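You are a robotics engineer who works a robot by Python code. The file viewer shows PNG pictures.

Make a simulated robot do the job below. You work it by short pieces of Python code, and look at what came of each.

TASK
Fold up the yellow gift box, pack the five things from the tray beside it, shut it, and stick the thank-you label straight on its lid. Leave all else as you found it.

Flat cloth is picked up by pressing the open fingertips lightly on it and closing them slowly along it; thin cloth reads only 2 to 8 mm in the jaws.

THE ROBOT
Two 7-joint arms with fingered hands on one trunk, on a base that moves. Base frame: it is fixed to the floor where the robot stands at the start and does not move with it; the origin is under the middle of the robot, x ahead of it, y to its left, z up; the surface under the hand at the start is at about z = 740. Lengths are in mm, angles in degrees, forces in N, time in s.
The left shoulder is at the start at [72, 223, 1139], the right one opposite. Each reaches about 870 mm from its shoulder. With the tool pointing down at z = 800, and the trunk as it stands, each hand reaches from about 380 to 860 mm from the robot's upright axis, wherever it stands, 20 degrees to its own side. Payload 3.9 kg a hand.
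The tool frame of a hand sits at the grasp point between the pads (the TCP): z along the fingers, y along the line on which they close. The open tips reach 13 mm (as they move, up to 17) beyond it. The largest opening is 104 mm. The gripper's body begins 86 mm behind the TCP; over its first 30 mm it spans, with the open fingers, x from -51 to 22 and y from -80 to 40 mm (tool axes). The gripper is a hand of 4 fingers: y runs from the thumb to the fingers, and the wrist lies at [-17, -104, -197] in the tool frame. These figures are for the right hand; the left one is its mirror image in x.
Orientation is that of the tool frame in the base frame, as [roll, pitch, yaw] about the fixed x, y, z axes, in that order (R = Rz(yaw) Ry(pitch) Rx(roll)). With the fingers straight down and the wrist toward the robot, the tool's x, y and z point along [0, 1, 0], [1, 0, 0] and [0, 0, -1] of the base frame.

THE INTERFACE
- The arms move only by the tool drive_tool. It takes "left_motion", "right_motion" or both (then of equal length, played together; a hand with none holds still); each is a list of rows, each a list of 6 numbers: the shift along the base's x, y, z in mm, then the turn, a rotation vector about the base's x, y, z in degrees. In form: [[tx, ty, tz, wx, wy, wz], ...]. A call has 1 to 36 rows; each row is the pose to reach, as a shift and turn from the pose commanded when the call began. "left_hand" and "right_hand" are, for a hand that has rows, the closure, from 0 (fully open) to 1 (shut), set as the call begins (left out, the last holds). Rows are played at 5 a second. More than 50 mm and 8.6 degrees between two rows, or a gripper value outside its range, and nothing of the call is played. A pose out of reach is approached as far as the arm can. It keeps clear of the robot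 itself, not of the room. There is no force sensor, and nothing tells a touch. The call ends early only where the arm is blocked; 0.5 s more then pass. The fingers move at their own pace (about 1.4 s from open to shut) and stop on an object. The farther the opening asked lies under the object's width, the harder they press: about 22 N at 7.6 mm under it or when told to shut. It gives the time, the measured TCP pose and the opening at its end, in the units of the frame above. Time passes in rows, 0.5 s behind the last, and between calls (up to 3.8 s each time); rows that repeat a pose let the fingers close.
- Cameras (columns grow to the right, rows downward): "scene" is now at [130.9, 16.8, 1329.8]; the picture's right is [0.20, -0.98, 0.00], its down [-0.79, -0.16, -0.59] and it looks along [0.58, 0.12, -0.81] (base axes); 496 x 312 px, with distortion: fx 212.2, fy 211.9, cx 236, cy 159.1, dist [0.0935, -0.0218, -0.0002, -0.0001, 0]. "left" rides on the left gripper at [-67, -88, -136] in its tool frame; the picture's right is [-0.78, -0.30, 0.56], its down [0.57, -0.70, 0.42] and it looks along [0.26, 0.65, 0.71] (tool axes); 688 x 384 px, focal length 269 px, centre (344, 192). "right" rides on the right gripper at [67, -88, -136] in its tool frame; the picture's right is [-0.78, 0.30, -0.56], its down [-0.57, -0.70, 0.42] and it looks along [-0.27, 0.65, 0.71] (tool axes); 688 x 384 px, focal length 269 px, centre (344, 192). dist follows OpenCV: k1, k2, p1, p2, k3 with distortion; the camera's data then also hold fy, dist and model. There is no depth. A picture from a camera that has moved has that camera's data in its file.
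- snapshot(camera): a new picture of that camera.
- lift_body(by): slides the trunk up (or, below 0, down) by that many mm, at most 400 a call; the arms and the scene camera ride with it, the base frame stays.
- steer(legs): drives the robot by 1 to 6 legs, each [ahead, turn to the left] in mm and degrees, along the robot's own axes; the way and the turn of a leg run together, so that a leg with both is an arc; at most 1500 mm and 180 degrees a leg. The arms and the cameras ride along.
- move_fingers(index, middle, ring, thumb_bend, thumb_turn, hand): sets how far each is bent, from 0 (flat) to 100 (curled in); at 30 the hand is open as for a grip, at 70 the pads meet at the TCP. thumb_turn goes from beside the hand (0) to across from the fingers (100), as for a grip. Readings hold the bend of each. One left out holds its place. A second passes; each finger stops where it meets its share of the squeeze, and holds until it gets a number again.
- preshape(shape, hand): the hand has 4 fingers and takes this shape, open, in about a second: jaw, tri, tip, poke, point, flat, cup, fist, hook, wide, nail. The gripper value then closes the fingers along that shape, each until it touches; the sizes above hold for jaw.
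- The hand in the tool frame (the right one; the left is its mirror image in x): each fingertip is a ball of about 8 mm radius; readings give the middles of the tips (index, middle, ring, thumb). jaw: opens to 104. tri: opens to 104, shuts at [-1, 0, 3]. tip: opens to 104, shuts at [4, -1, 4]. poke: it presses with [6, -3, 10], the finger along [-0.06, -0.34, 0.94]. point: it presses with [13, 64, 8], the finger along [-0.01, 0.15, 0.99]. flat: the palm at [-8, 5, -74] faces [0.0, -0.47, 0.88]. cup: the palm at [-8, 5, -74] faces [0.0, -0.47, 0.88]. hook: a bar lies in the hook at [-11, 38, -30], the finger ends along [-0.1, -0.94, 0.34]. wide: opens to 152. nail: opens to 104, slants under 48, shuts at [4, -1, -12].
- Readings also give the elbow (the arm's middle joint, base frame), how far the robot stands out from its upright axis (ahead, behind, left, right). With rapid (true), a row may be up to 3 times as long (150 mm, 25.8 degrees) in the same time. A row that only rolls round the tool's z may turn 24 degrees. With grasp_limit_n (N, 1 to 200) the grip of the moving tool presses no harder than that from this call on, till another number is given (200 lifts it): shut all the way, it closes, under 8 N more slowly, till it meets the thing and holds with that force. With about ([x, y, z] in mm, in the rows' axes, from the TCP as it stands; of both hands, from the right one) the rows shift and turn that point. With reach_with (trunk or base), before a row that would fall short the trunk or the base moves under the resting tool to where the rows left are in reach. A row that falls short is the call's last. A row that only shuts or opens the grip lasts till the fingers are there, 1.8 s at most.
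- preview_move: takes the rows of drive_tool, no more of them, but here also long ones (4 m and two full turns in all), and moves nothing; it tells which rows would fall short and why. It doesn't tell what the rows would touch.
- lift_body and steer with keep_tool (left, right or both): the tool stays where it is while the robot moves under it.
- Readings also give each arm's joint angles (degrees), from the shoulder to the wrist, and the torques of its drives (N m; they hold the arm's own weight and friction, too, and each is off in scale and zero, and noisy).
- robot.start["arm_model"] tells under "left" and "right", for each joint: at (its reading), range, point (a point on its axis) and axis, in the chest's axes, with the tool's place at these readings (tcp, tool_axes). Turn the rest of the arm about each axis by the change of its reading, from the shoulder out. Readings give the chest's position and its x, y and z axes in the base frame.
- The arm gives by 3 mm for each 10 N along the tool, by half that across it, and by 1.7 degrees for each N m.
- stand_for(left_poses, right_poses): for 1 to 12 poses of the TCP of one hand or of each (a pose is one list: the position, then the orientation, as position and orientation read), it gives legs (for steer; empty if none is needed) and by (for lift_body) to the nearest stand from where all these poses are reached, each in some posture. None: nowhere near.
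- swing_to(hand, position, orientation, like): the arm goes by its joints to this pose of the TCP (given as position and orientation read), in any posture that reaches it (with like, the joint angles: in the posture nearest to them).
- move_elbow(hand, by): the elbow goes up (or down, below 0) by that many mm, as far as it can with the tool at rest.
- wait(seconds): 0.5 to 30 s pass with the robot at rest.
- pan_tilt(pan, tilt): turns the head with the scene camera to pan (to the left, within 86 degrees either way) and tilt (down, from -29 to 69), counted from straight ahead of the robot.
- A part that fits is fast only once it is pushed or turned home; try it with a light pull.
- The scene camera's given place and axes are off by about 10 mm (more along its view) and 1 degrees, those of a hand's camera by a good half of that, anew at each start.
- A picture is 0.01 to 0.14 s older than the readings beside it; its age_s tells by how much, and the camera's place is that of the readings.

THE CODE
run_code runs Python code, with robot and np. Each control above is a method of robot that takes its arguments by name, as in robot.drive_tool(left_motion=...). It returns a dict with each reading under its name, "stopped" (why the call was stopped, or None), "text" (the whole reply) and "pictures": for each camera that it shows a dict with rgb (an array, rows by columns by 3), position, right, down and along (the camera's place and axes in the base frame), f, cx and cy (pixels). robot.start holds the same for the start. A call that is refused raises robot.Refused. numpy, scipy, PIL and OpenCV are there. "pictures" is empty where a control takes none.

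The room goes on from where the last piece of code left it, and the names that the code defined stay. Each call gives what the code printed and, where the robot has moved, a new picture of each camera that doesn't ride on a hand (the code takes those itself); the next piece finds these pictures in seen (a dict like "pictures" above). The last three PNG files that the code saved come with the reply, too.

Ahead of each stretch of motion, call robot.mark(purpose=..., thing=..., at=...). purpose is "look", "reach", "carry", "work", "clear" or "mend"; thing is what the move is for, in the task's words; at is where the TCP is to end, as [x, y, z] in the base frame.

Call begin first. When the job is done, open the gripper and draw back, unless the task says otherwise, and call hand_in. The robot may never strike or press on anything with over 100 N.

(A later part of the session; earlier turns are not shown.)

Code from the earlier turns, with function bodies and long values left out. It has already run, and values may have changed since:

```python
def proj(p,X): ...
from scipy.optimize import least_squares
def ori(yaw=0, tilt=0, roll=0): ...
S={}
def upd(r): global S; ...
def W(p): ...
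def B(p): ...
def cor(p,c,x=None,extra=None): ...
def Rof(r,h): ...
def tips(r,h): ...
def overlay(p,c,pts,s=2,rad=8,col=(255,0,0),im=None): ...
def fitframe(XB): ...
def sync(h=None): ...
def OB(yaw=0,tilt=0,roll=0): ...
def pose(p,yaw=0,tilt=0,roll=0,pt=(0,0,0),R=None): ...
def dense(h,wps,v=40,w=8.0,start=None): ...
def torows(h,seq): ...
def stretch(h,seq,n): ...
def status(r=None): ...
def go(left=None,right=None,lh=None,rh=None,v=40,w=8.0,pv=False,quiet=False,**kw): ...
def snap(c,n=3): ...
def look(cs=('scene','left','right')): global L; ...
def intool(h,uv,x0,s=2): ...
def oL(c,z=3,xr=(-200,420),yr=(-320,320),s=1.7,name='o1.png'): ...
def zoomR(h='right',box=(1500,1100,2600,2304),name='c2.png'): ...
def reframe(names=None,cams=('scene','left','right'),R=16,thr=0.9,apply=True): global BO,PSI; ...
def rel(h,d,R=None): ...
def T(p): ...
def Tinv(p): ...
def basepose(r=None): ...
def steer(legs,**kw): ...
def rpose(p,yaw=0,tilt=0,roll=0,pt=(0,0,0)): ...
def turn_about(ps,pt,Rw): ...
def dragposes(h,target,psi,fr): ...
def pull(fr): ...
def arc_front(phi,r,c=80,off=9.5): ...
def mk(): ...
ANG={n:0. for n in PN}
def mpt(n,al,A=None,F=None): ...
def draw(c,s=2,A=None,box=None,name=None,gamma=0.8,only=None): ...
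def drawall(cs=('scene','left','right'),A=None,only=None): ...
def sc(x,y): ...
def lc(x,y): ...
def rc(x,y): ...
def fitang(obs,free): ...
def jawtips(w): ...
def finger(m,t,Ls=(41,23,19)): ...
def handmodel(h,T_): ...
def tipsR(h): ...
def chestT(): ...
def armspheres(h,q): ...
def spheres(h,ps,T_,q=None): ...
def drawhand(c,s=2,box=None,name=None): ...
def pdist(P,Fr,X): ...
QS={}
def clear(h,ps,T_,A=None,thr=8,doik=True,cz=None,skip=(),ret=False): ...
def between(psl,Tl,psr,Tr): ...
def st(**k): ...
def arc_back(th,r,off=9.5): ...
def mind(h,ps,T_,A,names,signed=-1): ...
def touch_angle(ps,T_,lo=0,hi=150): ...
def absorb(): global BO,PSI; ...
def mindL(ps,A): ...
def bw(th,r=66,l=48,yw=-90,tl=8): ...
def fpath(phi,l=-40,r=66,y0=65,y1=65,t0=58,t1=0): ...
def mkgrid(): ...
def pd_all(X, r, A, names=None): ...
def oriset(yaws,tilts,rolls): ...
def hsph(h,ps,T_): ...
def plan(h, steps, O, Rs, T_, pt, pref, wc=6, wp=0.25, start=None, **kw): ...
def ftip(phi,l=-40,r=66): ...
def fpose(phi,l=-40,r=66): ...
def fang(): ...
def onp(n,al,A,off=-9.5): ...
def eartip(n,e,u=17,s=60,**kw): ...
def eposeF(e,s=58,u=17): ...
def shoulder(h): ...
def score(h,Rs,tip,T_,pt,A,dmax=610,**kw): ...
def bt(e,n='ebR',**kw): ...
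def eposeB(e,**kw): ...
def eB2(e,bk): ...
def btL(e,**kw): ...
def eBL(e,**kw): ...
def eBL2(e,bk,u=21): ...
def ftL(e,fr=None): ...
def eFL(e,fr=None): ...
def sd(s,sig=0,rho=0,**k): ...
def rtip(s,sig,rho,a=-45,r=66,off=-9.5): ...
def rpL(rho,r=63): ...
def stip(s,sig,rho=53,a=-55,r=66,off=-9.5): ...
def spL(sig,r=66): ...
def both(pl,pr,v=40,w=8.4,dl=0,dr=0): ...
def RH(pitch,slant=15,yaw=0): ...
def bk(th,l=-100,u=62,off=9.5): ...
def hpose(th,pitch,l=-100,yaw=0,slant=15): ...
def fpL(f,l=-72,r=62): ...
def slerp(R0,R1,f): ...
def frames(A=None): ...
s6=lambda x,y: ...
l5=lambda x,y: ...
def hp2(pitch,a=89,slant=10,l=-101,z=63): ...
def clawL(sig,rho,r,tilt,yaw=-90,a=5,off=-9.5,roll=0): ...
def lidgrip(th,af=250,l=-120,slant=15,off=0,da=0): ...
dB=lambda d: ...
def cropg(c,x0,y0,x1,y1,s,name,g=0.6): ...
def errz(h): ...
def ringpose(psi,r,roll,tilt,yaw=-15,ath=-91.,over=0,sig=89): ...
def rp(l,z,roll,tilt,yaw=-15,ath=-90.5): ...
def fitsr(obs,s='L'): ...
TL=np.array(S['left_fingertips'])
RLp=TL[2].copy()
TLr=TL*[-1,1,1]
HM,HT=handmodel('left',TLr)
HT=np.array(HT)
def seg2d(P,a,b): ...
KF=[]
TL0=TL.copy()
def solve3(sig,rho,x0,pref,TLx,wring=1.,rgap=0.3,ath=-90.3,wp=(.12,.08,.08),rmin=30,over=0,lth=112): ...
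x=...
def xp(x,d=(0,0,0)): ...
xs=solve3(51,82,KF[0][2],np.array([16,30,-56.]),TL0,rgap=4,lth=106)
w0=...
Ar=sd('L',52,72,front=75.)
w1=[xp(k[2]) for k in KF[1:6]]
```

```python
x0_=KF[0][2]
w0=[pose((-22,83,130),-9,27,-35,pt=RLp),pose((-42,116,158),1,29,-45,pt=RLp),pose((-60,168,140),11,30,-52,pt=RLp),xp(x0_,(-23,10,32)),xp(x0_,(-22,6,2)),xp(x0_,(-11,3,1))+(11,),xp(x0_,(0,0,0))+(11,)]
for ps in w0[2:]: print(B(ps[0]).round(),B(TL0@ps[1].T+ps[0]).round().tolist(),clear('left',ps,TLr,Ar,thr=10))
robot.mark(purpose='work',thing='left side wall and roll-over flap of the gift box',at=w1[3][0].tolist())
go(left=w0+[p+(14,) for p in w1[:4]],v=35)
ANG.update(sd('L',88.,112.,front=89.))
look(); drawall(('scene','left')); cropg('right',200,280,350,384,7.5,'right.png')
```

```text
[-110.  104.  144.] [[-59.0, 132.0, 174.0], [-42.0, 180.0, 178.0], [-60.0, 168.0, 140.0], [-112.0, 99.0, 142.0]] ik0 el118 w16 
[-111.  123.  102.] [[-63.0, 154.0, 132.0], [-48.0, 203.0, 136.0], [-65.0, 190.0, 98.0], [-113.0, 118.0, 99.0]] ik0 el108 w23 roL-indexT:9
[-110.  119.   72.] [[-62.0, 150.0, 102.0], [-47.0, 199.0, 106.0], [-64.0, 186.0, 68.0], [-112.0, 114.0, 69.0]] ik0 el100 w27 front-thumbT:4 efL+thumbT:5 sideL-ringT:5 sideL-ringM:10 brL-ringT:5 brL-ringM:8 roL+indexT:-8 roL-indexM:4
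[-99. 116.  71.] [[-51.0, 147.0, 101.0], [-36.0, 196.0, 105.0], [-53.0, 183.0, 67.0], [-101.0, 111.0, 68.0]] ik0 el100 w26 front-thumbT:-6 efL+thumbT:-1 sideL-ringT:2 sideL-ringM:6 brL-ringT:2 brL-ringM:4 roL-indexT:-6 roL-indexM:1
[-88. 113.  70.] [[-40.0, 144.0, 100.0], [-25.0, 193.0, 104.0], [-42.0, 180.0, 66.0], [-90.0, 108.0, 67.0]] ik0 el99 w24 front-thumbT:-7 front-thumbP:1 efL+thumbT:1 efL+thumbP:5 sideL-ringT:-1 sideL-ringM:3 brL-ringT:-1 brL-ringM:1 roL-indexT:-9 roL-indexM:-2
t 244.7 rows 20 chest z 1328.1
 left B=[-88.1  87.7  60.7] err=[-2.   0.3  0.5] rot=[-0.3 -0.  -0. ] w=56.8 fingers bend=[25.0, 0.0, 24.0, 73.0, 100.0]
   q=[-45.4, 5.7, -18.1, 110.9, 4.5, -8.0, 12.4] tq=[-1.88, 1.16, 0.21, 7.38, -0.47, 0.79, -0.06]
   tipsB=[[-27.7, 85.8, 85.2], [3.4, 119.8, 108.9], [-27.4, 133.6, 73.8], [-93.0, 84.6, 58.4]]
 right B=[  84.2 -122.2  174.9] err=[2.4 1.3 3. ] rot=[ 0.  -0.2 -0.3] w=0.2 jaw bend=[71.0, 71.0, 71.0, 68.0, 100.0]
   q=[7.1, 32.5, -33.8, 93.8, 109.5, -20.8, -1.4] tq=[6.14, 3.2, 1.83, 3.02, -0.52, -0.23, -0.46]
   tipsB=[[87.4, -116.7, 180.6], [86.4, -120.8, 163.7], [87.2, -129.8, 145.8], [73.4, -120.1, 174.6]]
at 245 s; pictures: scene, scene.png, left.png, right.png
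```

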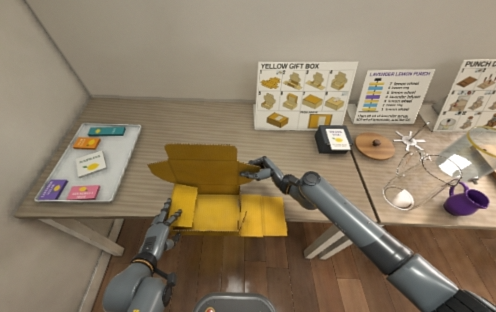

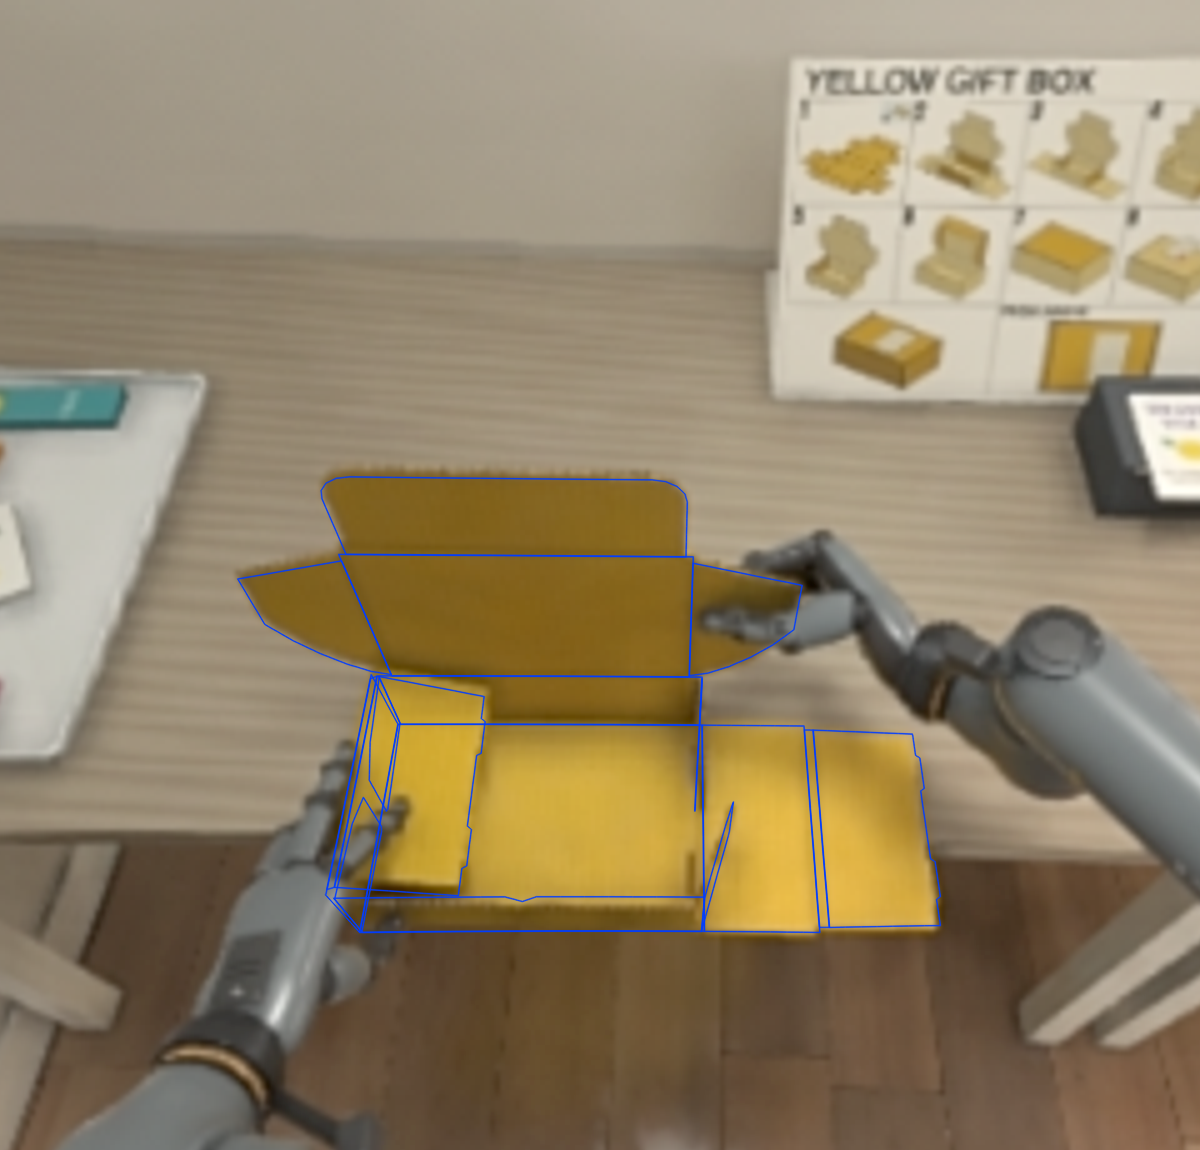

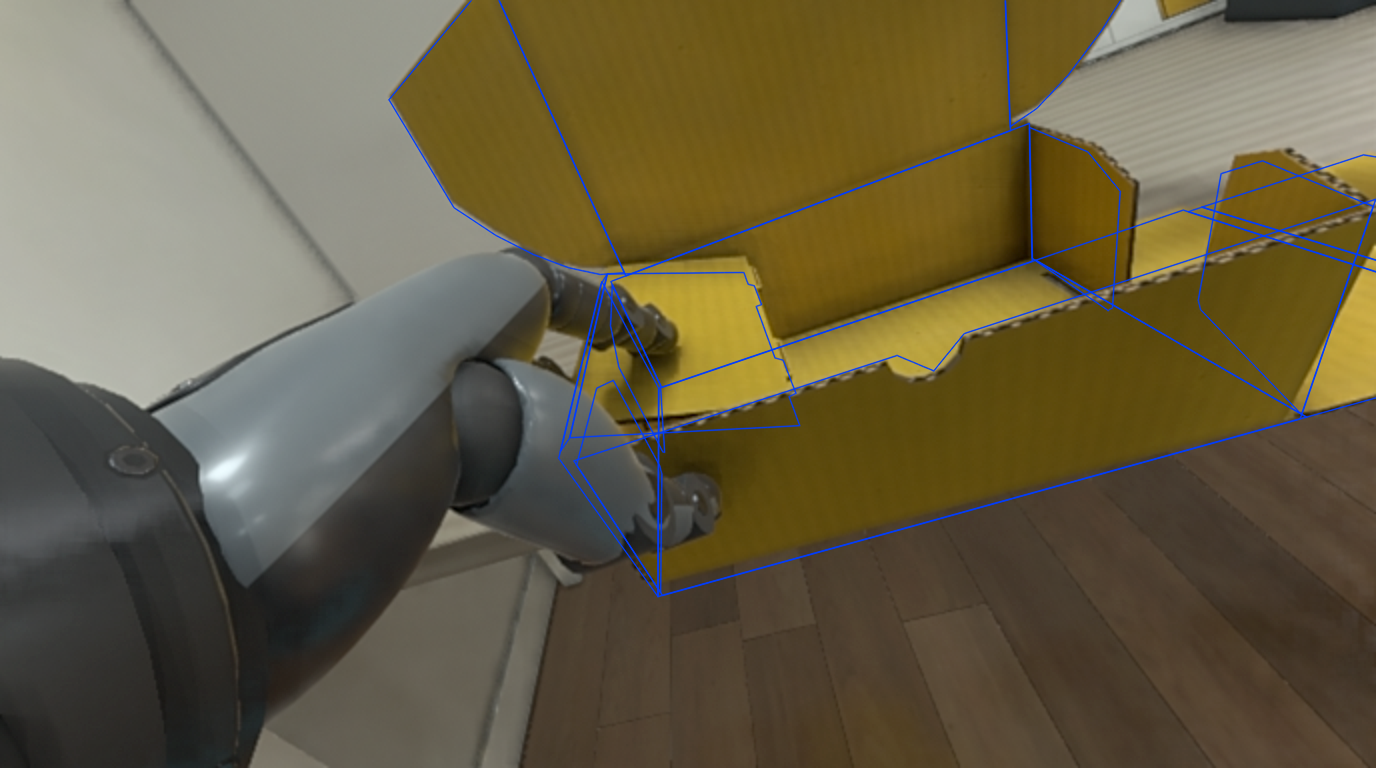

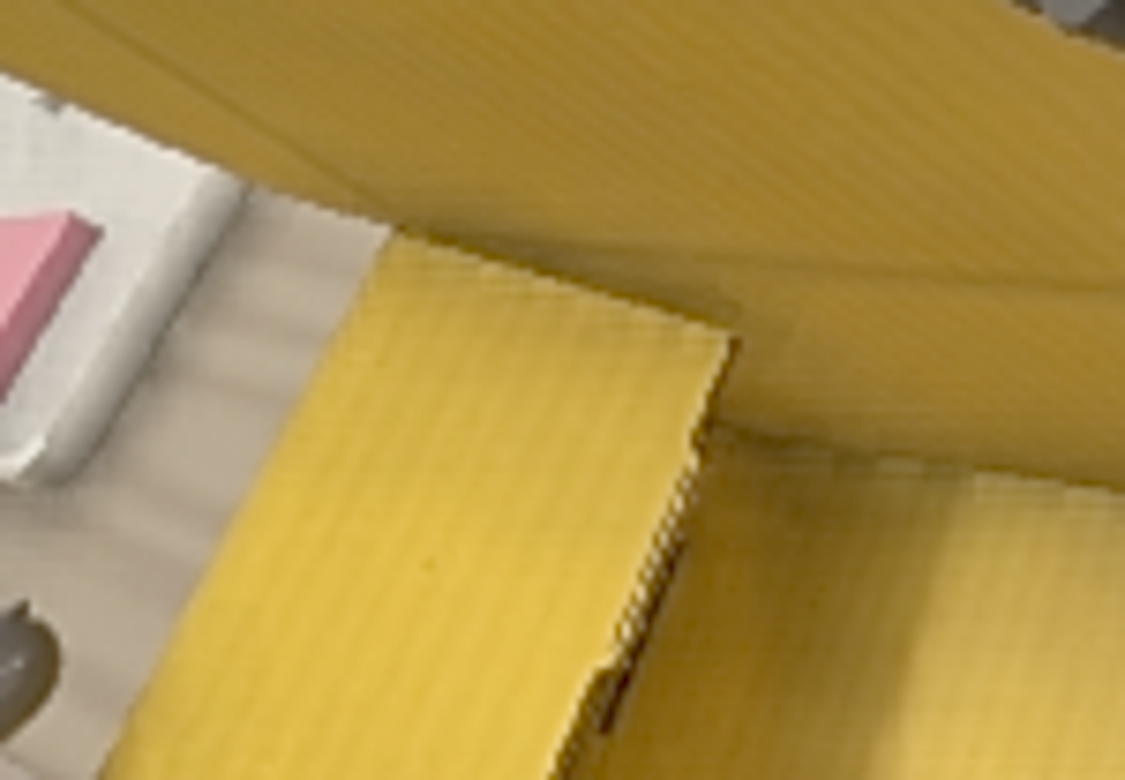

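```python
cropg('left',280,100,480,310,5,'left.png')
fitang([(lc(660,588),'floor',(-79,120)),(lc(1299,417),'floor',(-79,-119)),(lc(1032,260),'floor',(79,-118)),(lc(1030,123),'back',(158,-118)),(lc(890,363),'front',(-158,10)),(lc(964,340),'front',(-158,-10)),(lc(747,257),'roL',(73,286)),(lc(391,96),'dustL',(281,179)),
 (sc(490,687),'roL',(73,286)),(sc(461,888),'roL',(-73,286)),(sc(938,929),'roR',(-73,-286)),(sc(817,936),'sideR',(-79,-201)),(sc(700,908),'front',(-158,-118)),(('right',(200+735/7.5,280+338/7.5)),'roL',(73,286))],['da','dl','dpsi','front','back','sideL','roL'])
absorb(); status(); drawall(('scene','right'))
```

```text
{'da': 1.8, 'dl': 0.4, 'dpsi': -0.8, 'front': 85.8, 'back': 90.5, 'sideL': 89.0, 'roL': 49.6} res px [-2.8  1.  -0.6  0.8  0.5  0.2  0.5 -0.2  2.4 -0.8 -0.4 -0.1 -0.3  0.
  0.5  1.1 -0.3  0.4 -0.2  0.1  0.1 -0.2  0.1 -0.5  0.4 -0.9  0.8 -1.1]
box T [298.6 433.7 739. ] 0.2
 left B=[-91.1  86.1  60.7] err=[-2.   0.3  0.5] rot=[-0.3 -0.  -0. ] w=56.8 fingers bend=[25.0, 0.0, 24.0, 73.0, 100.0]
   q=[-45.4, 5.7, -18.1, 110.9, 4.5, -8.0, 12.4] tq=[-1.88, 1.16, 0.21, 7.38, -0.47, 0.79, -0.06]
   tipsB=[[-30.7, 85.0, 85.2], [-0.0, 119.4, 108.9], [-31.0, 132.8, 73.8], [-95.9, 82.9, 58.4]]
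 right B=[  84.1 -121.4  174.9] err=[2.4 1.4 3. ] rot=[ 0.  -0.2 -0.3] w=0.2 jaw bend=[71.0, 71.0, 71.0, 68.0, 100.0]
   q=[7.1, 32.5, -33.8, 93.8, 109.5, -20.8, -1.4] tq=[6.14, 3.2, 1.83, 3.02, -0.52, -0.23, -0.46]
   tipsB=[[87.2, -115.9, 180.6], [86.3, -120.0, 163.7], [87.2, -129.0, 145.8], [73.2, -119.5, 174.6]]
at 245 s; pictures: left.png, scene.png, right.png
```

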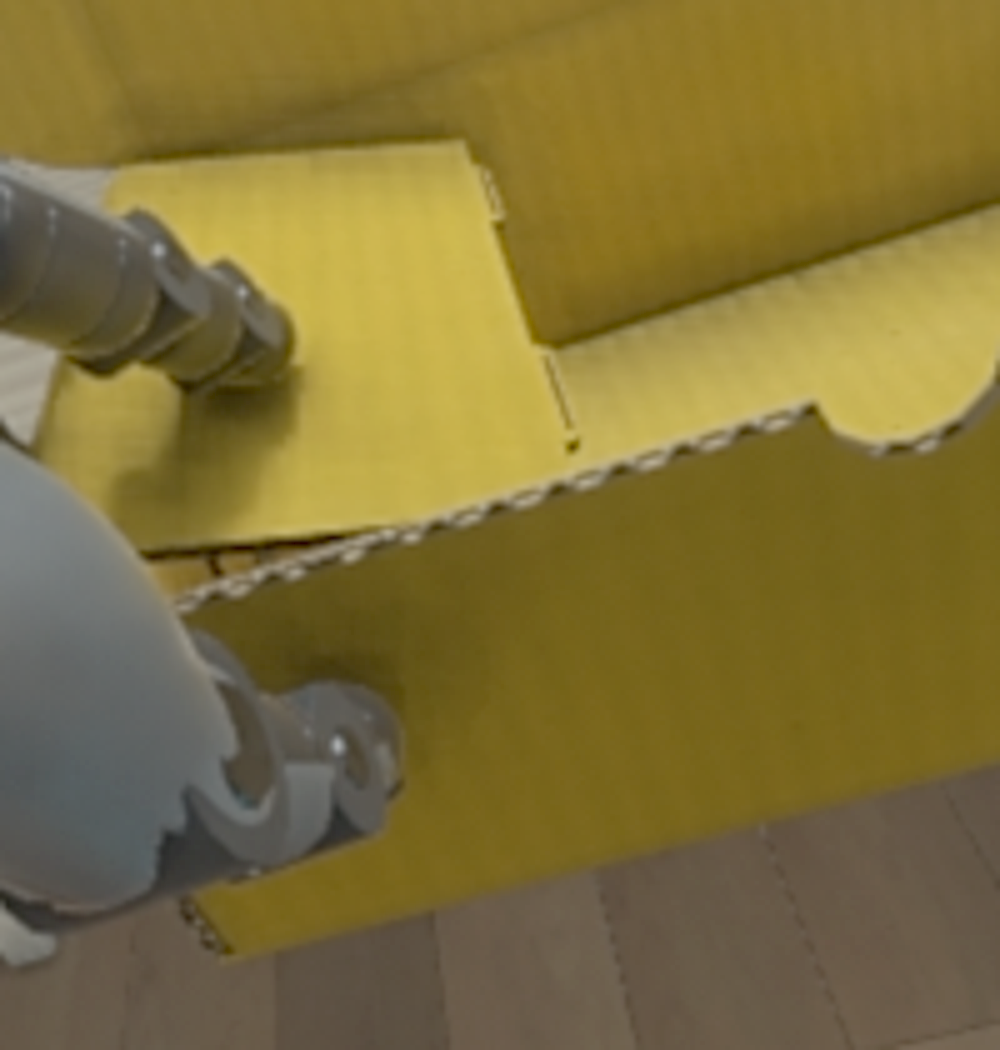

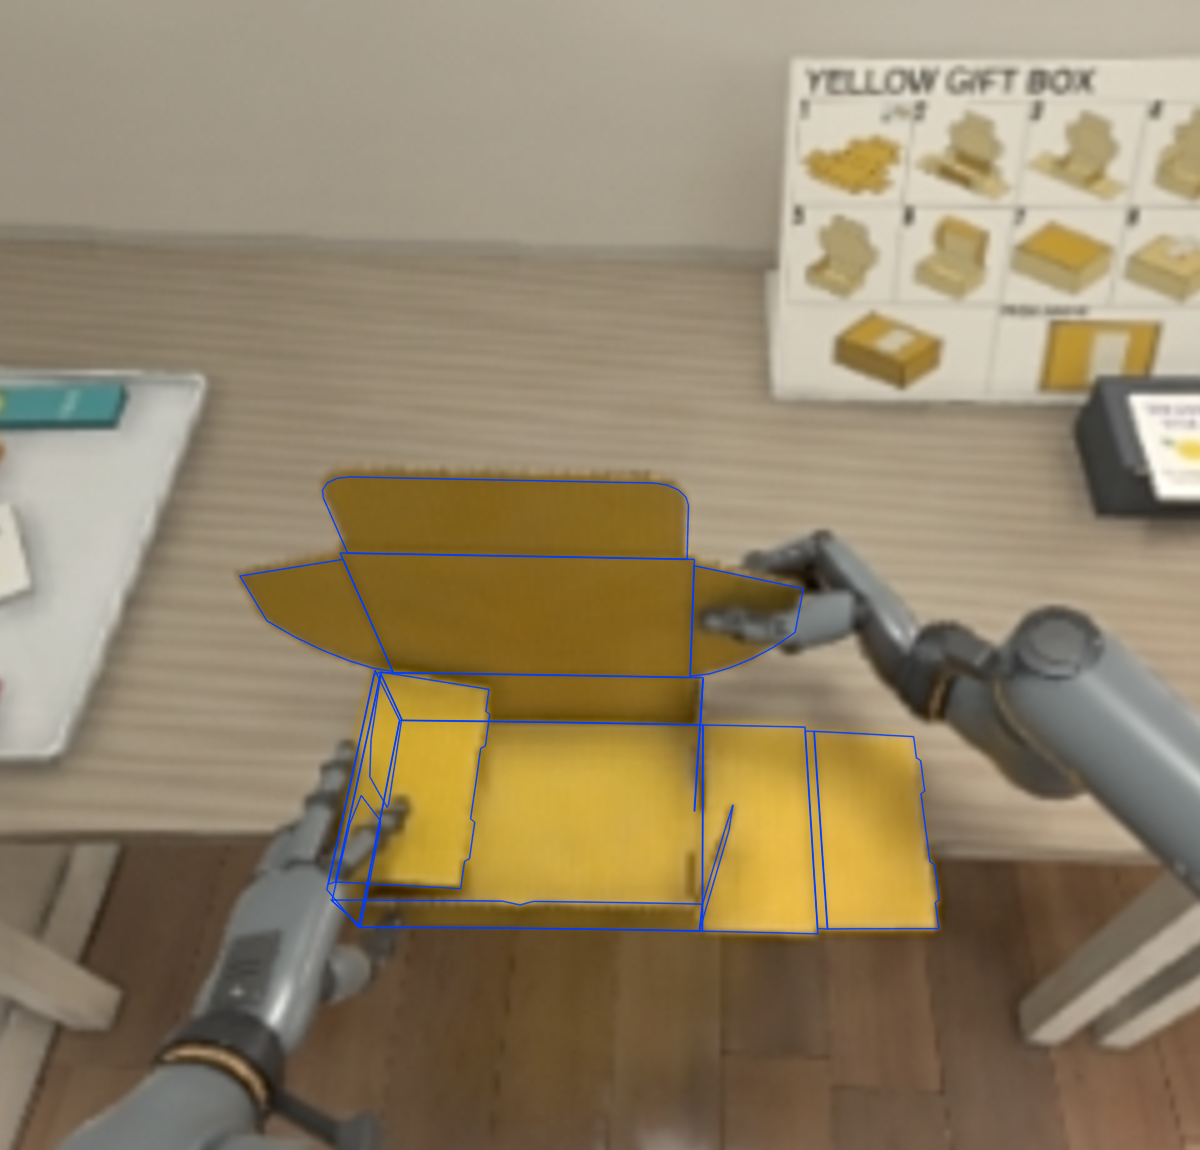

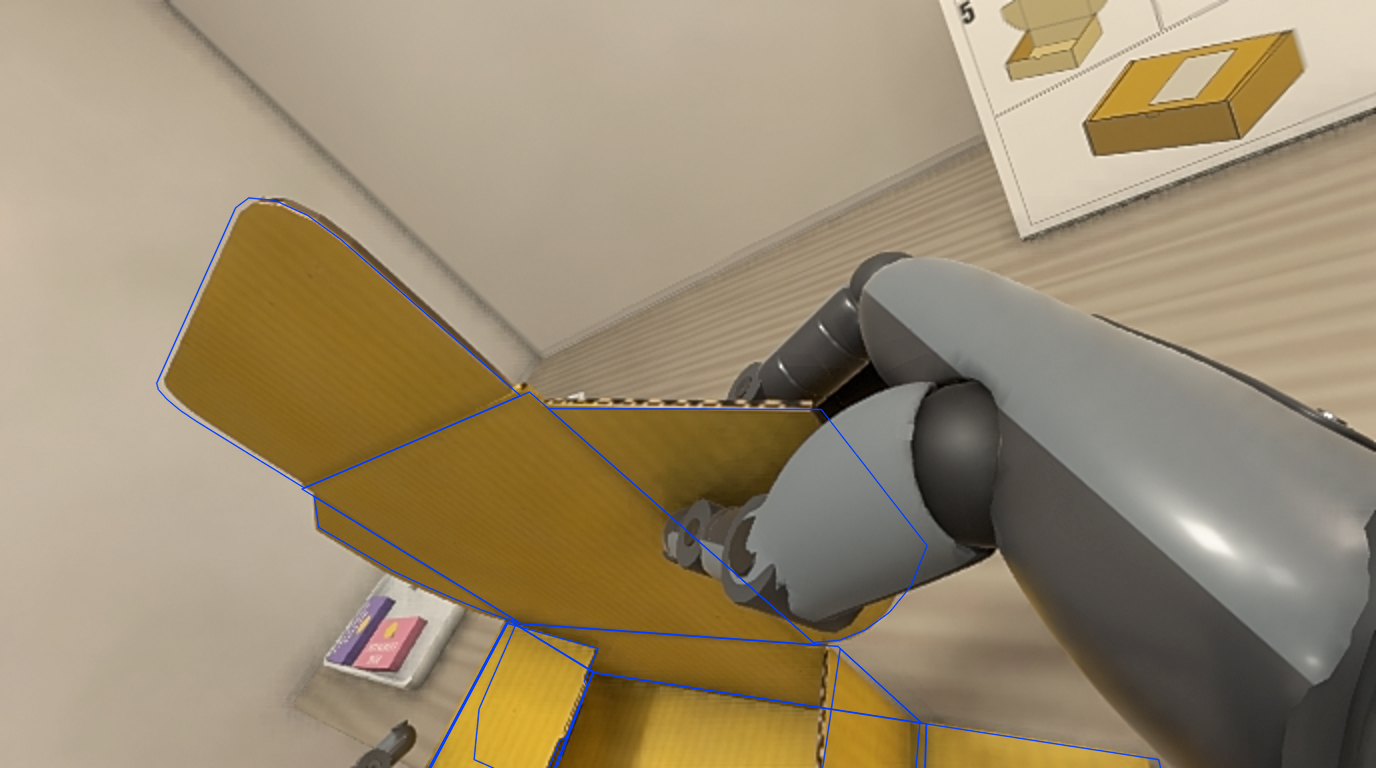

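```python
TL=np.array(S['left_fingertips']); print(TL)
xa=solve3(88.5,120,KF[4][2],np.array([2,17,-9.]),TL,ath=-92)
xb=solve3(88.5,132,xa,np.array([0,15,2.]),TL,ath=-92)
robot.mark(purpose='work',thing='left roll-over flap of the gift box',at=xp(xb)[0].tolist())
go(left=[xp(xa),xp(xb)],v=8,w=5)
ANG.update(sd('L',88.5,130.))
look(); drawall(('scene','left')); cropg('right',200,280,350,384,7.5,'right.png')
```

```text
[[-12.5  64.    0.2]
 [ 10.8 106.  -19.2]
 [ 36.4  68.   -2.7]
 [ -2.   -5.8   1.2]]
88.5 120 [-87.  91.  59.   2.  17.  -9.] r 33 ringgap 0.3 tips [[-25.0, 84.0, 80.0], [8.0, 113.0, 106.0], [-24.0, 133.0, 76.0], [-92.0, 88.0, 57.0]] cost 0.0
88.5 132 [-87.  98.  56.  -0.  15.   2.] r 34 ringgap 0.3 tips [[-25.0, 85.0, 71.0], [11.0, 107.0, 102.0], [-22.0, 134.0, 77.0], [-92.0, 96.0, 53.0]] cost 0.0
t 247.1 rows 5 chest z 1328.7
 left B=[-87.   97.9  58.2] err=[-0.3 -0.1  2.7] rot=[-0.3 -0.1  0.2] w=61.2 fingers bend=[22.0, 0.0, 22.0, 77.0, 100.0]
   q=[-41.7, 12.0, -22.5, 105.7, -47.7, -17.3, 52.1] tq=[-0.99, 2.26, 0.42, 8.29, -0.49, 0.47, -0.11]
   tipsB=[[-21.0, 84.7, 77.7], [10.3, 107.7, 104.7], [-20.7, 133.5, 82.6], [-92.3, 95.9, 55.5]]
 right B=[  84.1 -121.5  174.8] err=[2.4 1.3 2.9] rot=[ 0.  -0.2 -0.3] w=0.2 jaw bend=[71.0, 71.0, 71.0, 68.0, 100.0]
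   q=[7.0, 32.4, -33.8, 93.7, 109.5, -20.9, -1.6] tq=[6.32, 3.18, 1.34, 2.88, -0.63, -0.11, -0.47]
   tipsB=[[87.2, -116.0, 180.5], [86.3, -120.1, 163.6], [87.2, -129.1, 145.7], [73.2, -119.6, 174.5]]
at 247 s; pictures: scene, scene.png, left.png, right.png
```

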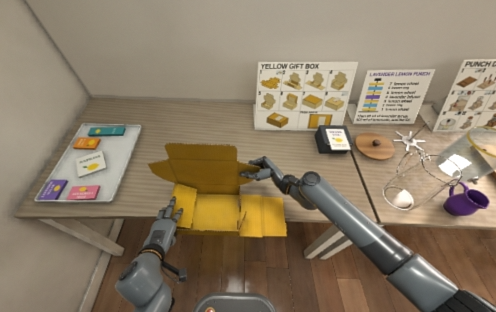

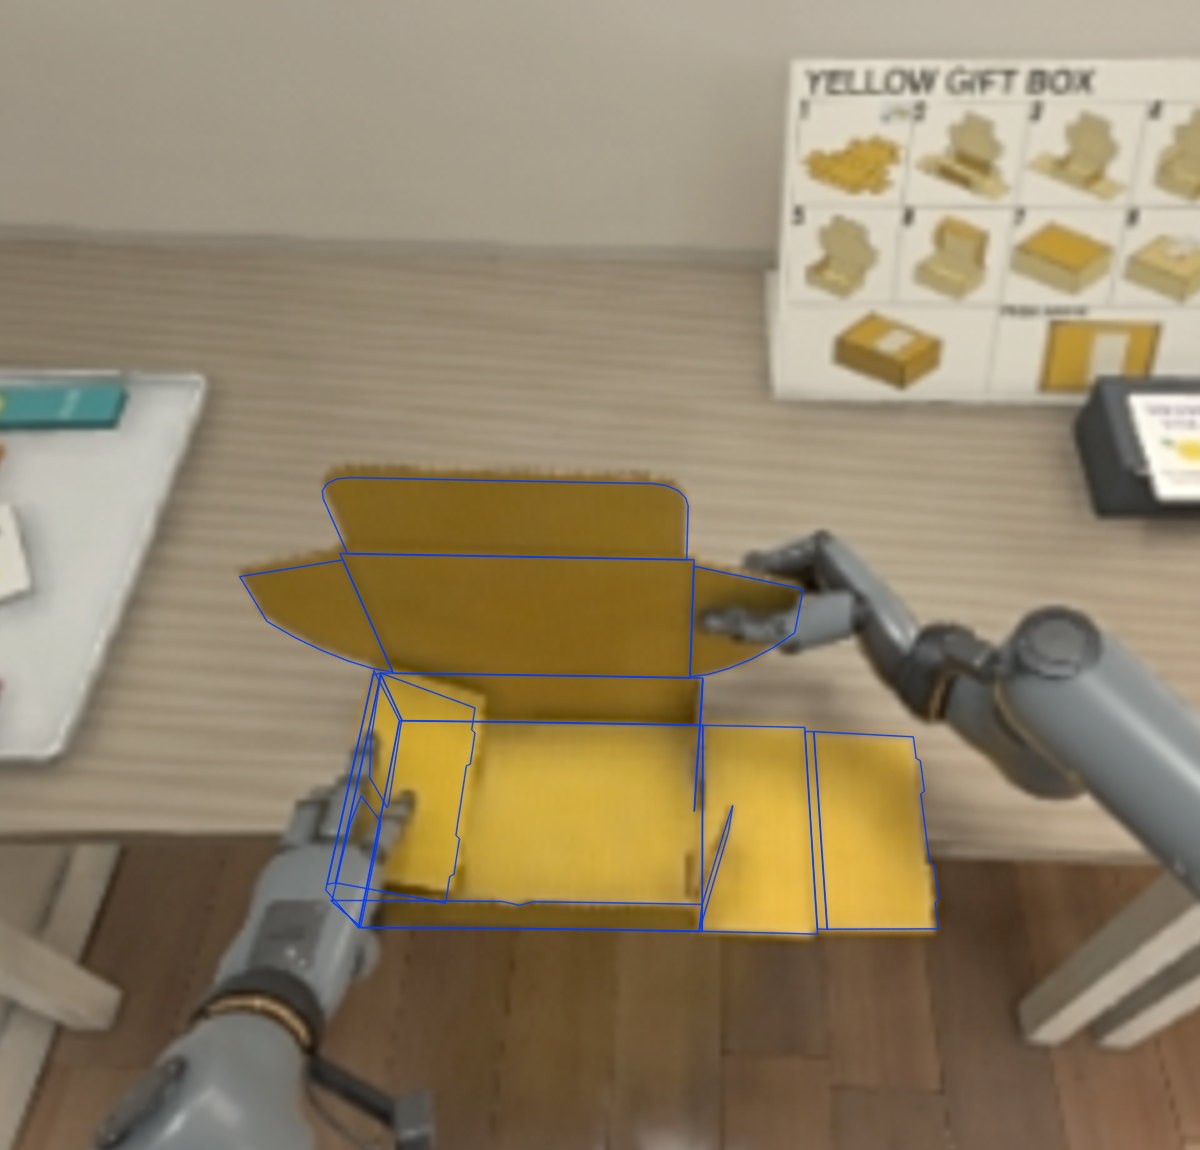

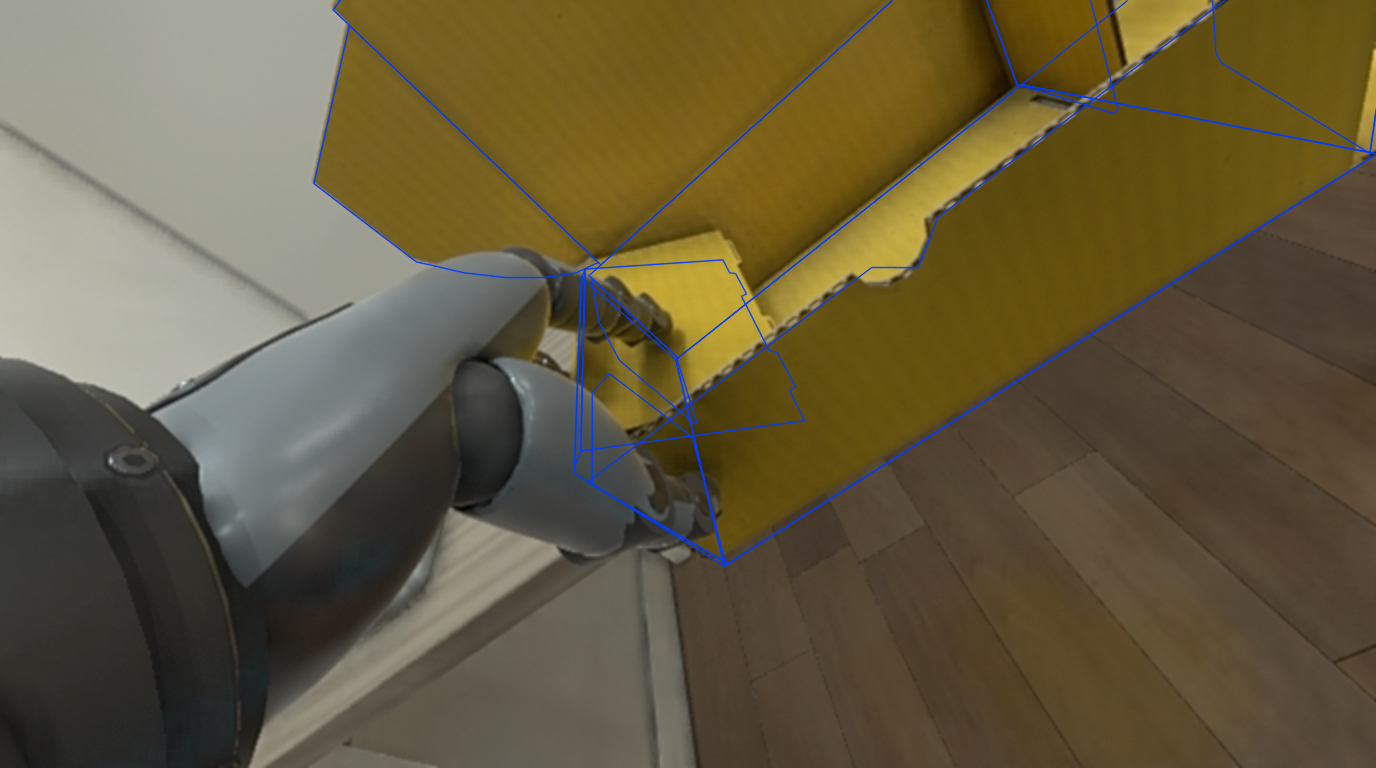

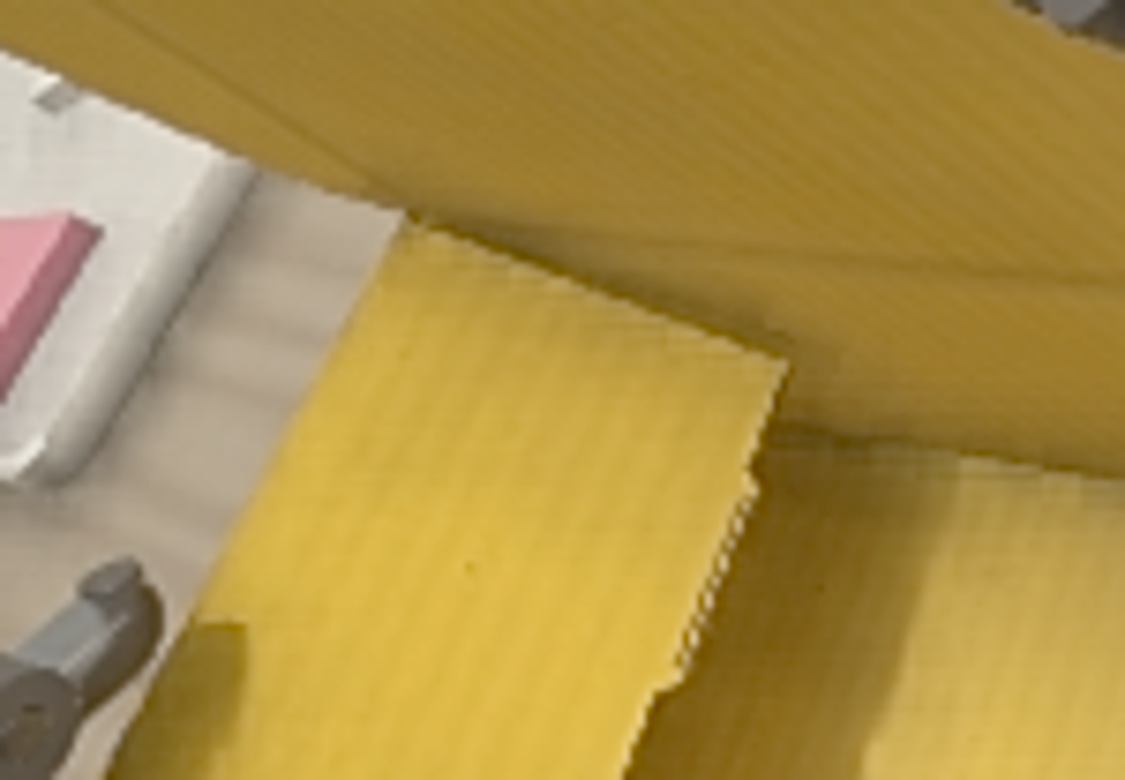

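```python
upd(robot.move_fingers(hand='left',index=45,ring=16)); status(); print(np.array(S['left_fingertips']))
look(); drawall(('scene','left')); cropg('right',200,280,350,384,7.5,'right.png')
```

```text
left B=[-86.9  97.7  58.4] err=[-0.2 -0.2  2.9] rot=[-0.4 -0.2  0.1] w=47.4 fingers bend=[33.0, 0.0, 15.0, 83.0, 100.0]
   q=[-41.7, 12.1, -22.5, 105.7, -47.6, -17.2, 52.1] tq=[-2.63, 2.66, 1.49, 7.26, -0.4, 0.12, -0.13]
   tipsB=[[-32.6, 85.2, 68.5], [10.3, 107.4, 105.0], [-11.7, 134.4, 89.7], [-91.8, 97.0, 53.7]]
 right B=[  84.1 -121.5  174.8] err=[2.4 1.3 2.9] rot=[ 0.1 -0.2 -0.3] w=0.2 jaw bend=[71.0, 71.0, 71.0, 68.0, 100.0]
   q=[7.1, 32.4, -33.8, 93.7, 109.5, -20.9, -1.5] tq=[6.35, 2.9, 1.62, 2.67, -0.61, -0.15, -0.48]
   tipsB=[[87.2, -116.0, 180.5], [86.3, -120.1, 163.6], [87.2, -129.0, 145.7], [73.2, -119.6, 174.5]]
[[-12.3  55.1   4.1]
 [ 10.8 106.  -19.2]
 [ 37.4  80.6  -9.5]
 [ -0.8  -5.9   3.2]]
at 248 s; pictures: scene, scene.png, left.png, right.png
```

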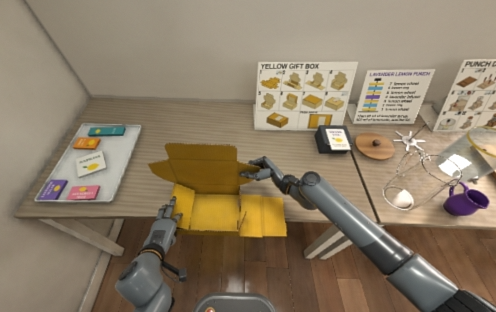

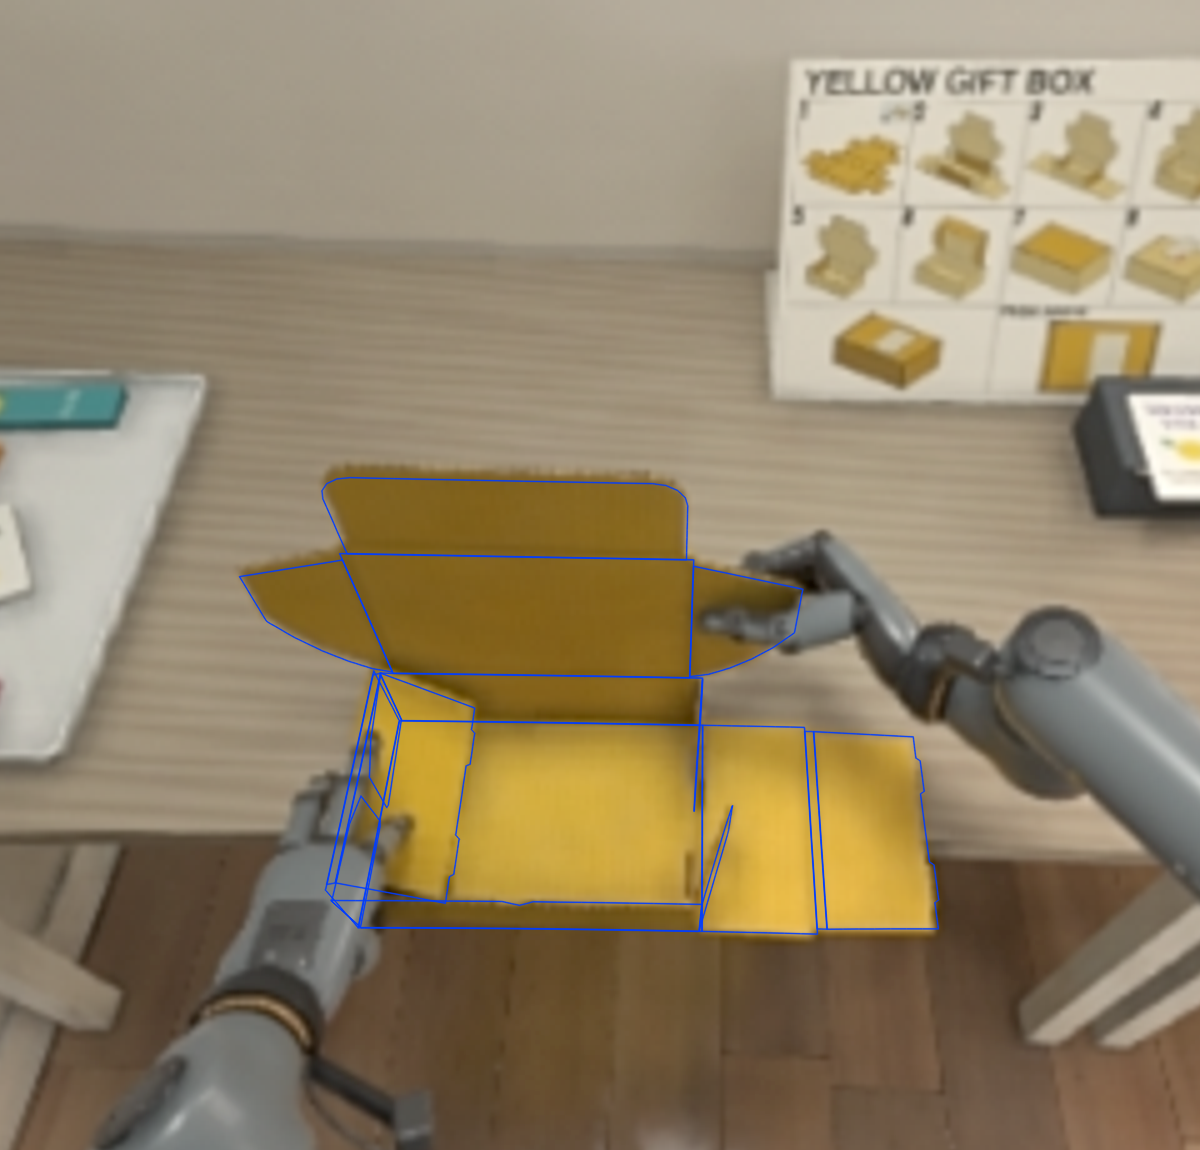

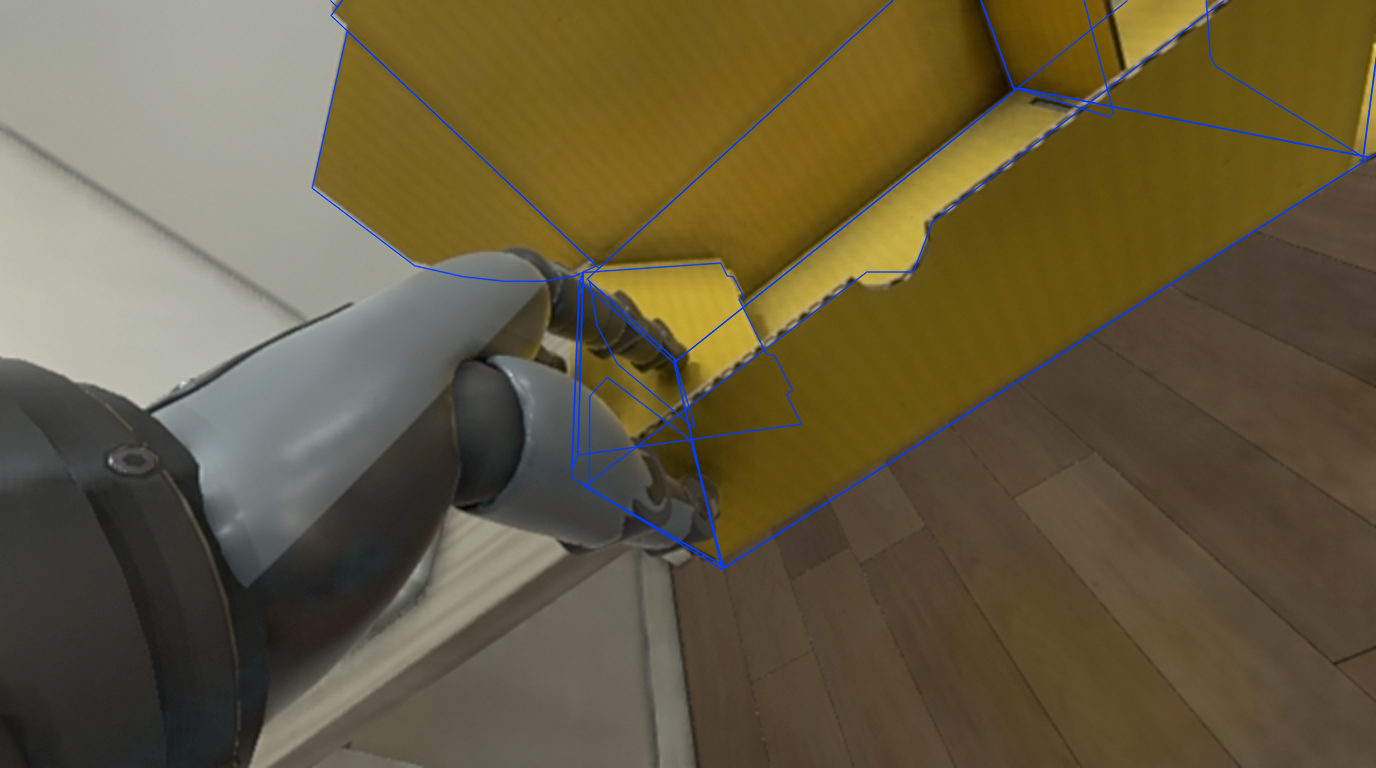

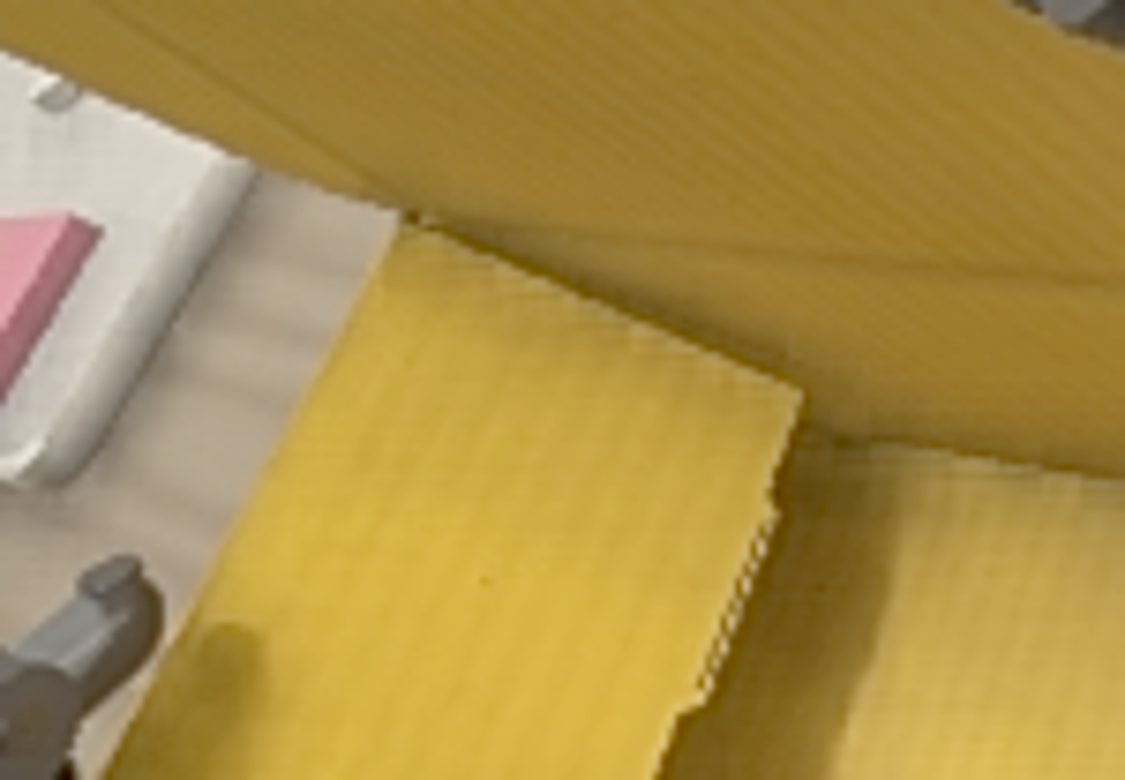

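```python
ANG.update(da=1.5,dpsi=-0.5); absorb()
TL=np.array(S['left_fingertips'])
xa=solve3(88.5,142,xb,np.array([-1,17,7.]),TL,ath=-92.5,rmin=40,over=1.5)
xb=solve3(89,153,xa,np.array([-2,15,14.]),TL,ath=-92.5,rmin=40,over=2)
xc=solve3(89,163,xb,np.array([-3,13,20.]),TL,ath=-92.5,rmin=40,over=2)
robot.mark(purpose='work',thing='left roll-over flap of the gift box',at=xp(xc)[0].tolist())
go(left=[xp(xa),xp(xb),xp(xc)],v=7,w=4.5); print(np.array(S['left_fingertips']))
ANG.update(sd('L',89,160.))
look(); drawall(('scene','left')); cropg('right',200,280,350,384,7.5,'right.png')
```

```text
box T [300.1 433.7 739. ] -0.3
88.5 142 [-88.  98.  49.   0.  17.   5.] r 40 ringgap 0.3 tips [[-34.0, 85.0, 60.0], [8.0, 105.0, 99.0], [-14.0, 133.0, 85.0], [-92.0, 98.0, 44.0]] cost 0.0
89 153 [-88. 106.  45.  -2.  15.  14.] r 41 ringgap 0.3 tips [[-34.0, 90.0, 52.0], [10.0, 102.0, 92.0], [-11.0, 132.0, 83.0], [-92.0, 106.0, 40.0]] cost 0.0
89 163 [-87. 111.  44.  -1.  13.  25.] r 42 ringgap 0.3 tips [[-33.0, 95.0, 47.0], [11.0, 101.0, 88.0], [-11.0, 132.0, 85.0], [-92.0, 112.0, 40.0]] cost 0.1
t 250.2 rows 8 chest z 1327.9
 left B=[-87.3 109.9  48.9] err=[ 0.2 -0.9  4.6] rot=[-0.5 -0.6  0.2] w=46.9 fingers bend=[33.0, 0.0, 18.0, 82.0, 100.0]
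   q=[-37.1, 13.3, -27.5, 99.2, -72.6, -33.0, 60.3] tq=[-2.07, 1.72, 0.68, 6.11, -0.04, -0.15, -0.24]
   tipsB=[[-32.9, 94.6, 52.1], [11.0, 101.1, 93.2], [-14.9, 132.2, 86.5], [-92.4, 111.4, 44.9]]
 right B=[  82.3 -121.7  173.2] err=[1.  0.4 1.3] rot=[ 0.1 -0.2 -0.3] w=0.2 jaw bend=[71.0, 71.0, 71.0, 68.0, 100.0]
   q=[7.1, 32.4, -33.9, 93.8, 109.5, -20.8, -1.4] tq=[6.92, 3.62, 1.57, 3.2, -0.73, -0.04, -0.42]
   tipsB=[[85.3, -116.1, 178.9], [84.4, -120.2, 162.0], [85.4, -129.1, 144.1], [71.4, -119.8, 172.9]]
[[-12.3  55.1   4.1]
 [ 10.8 106.  -19.2]
 [ 36.2  76.1  -7.1]
 [ -0.3  -5.9   2.9]]
at 250 s; pictures: scene, scene.png, left.png, right.png
```

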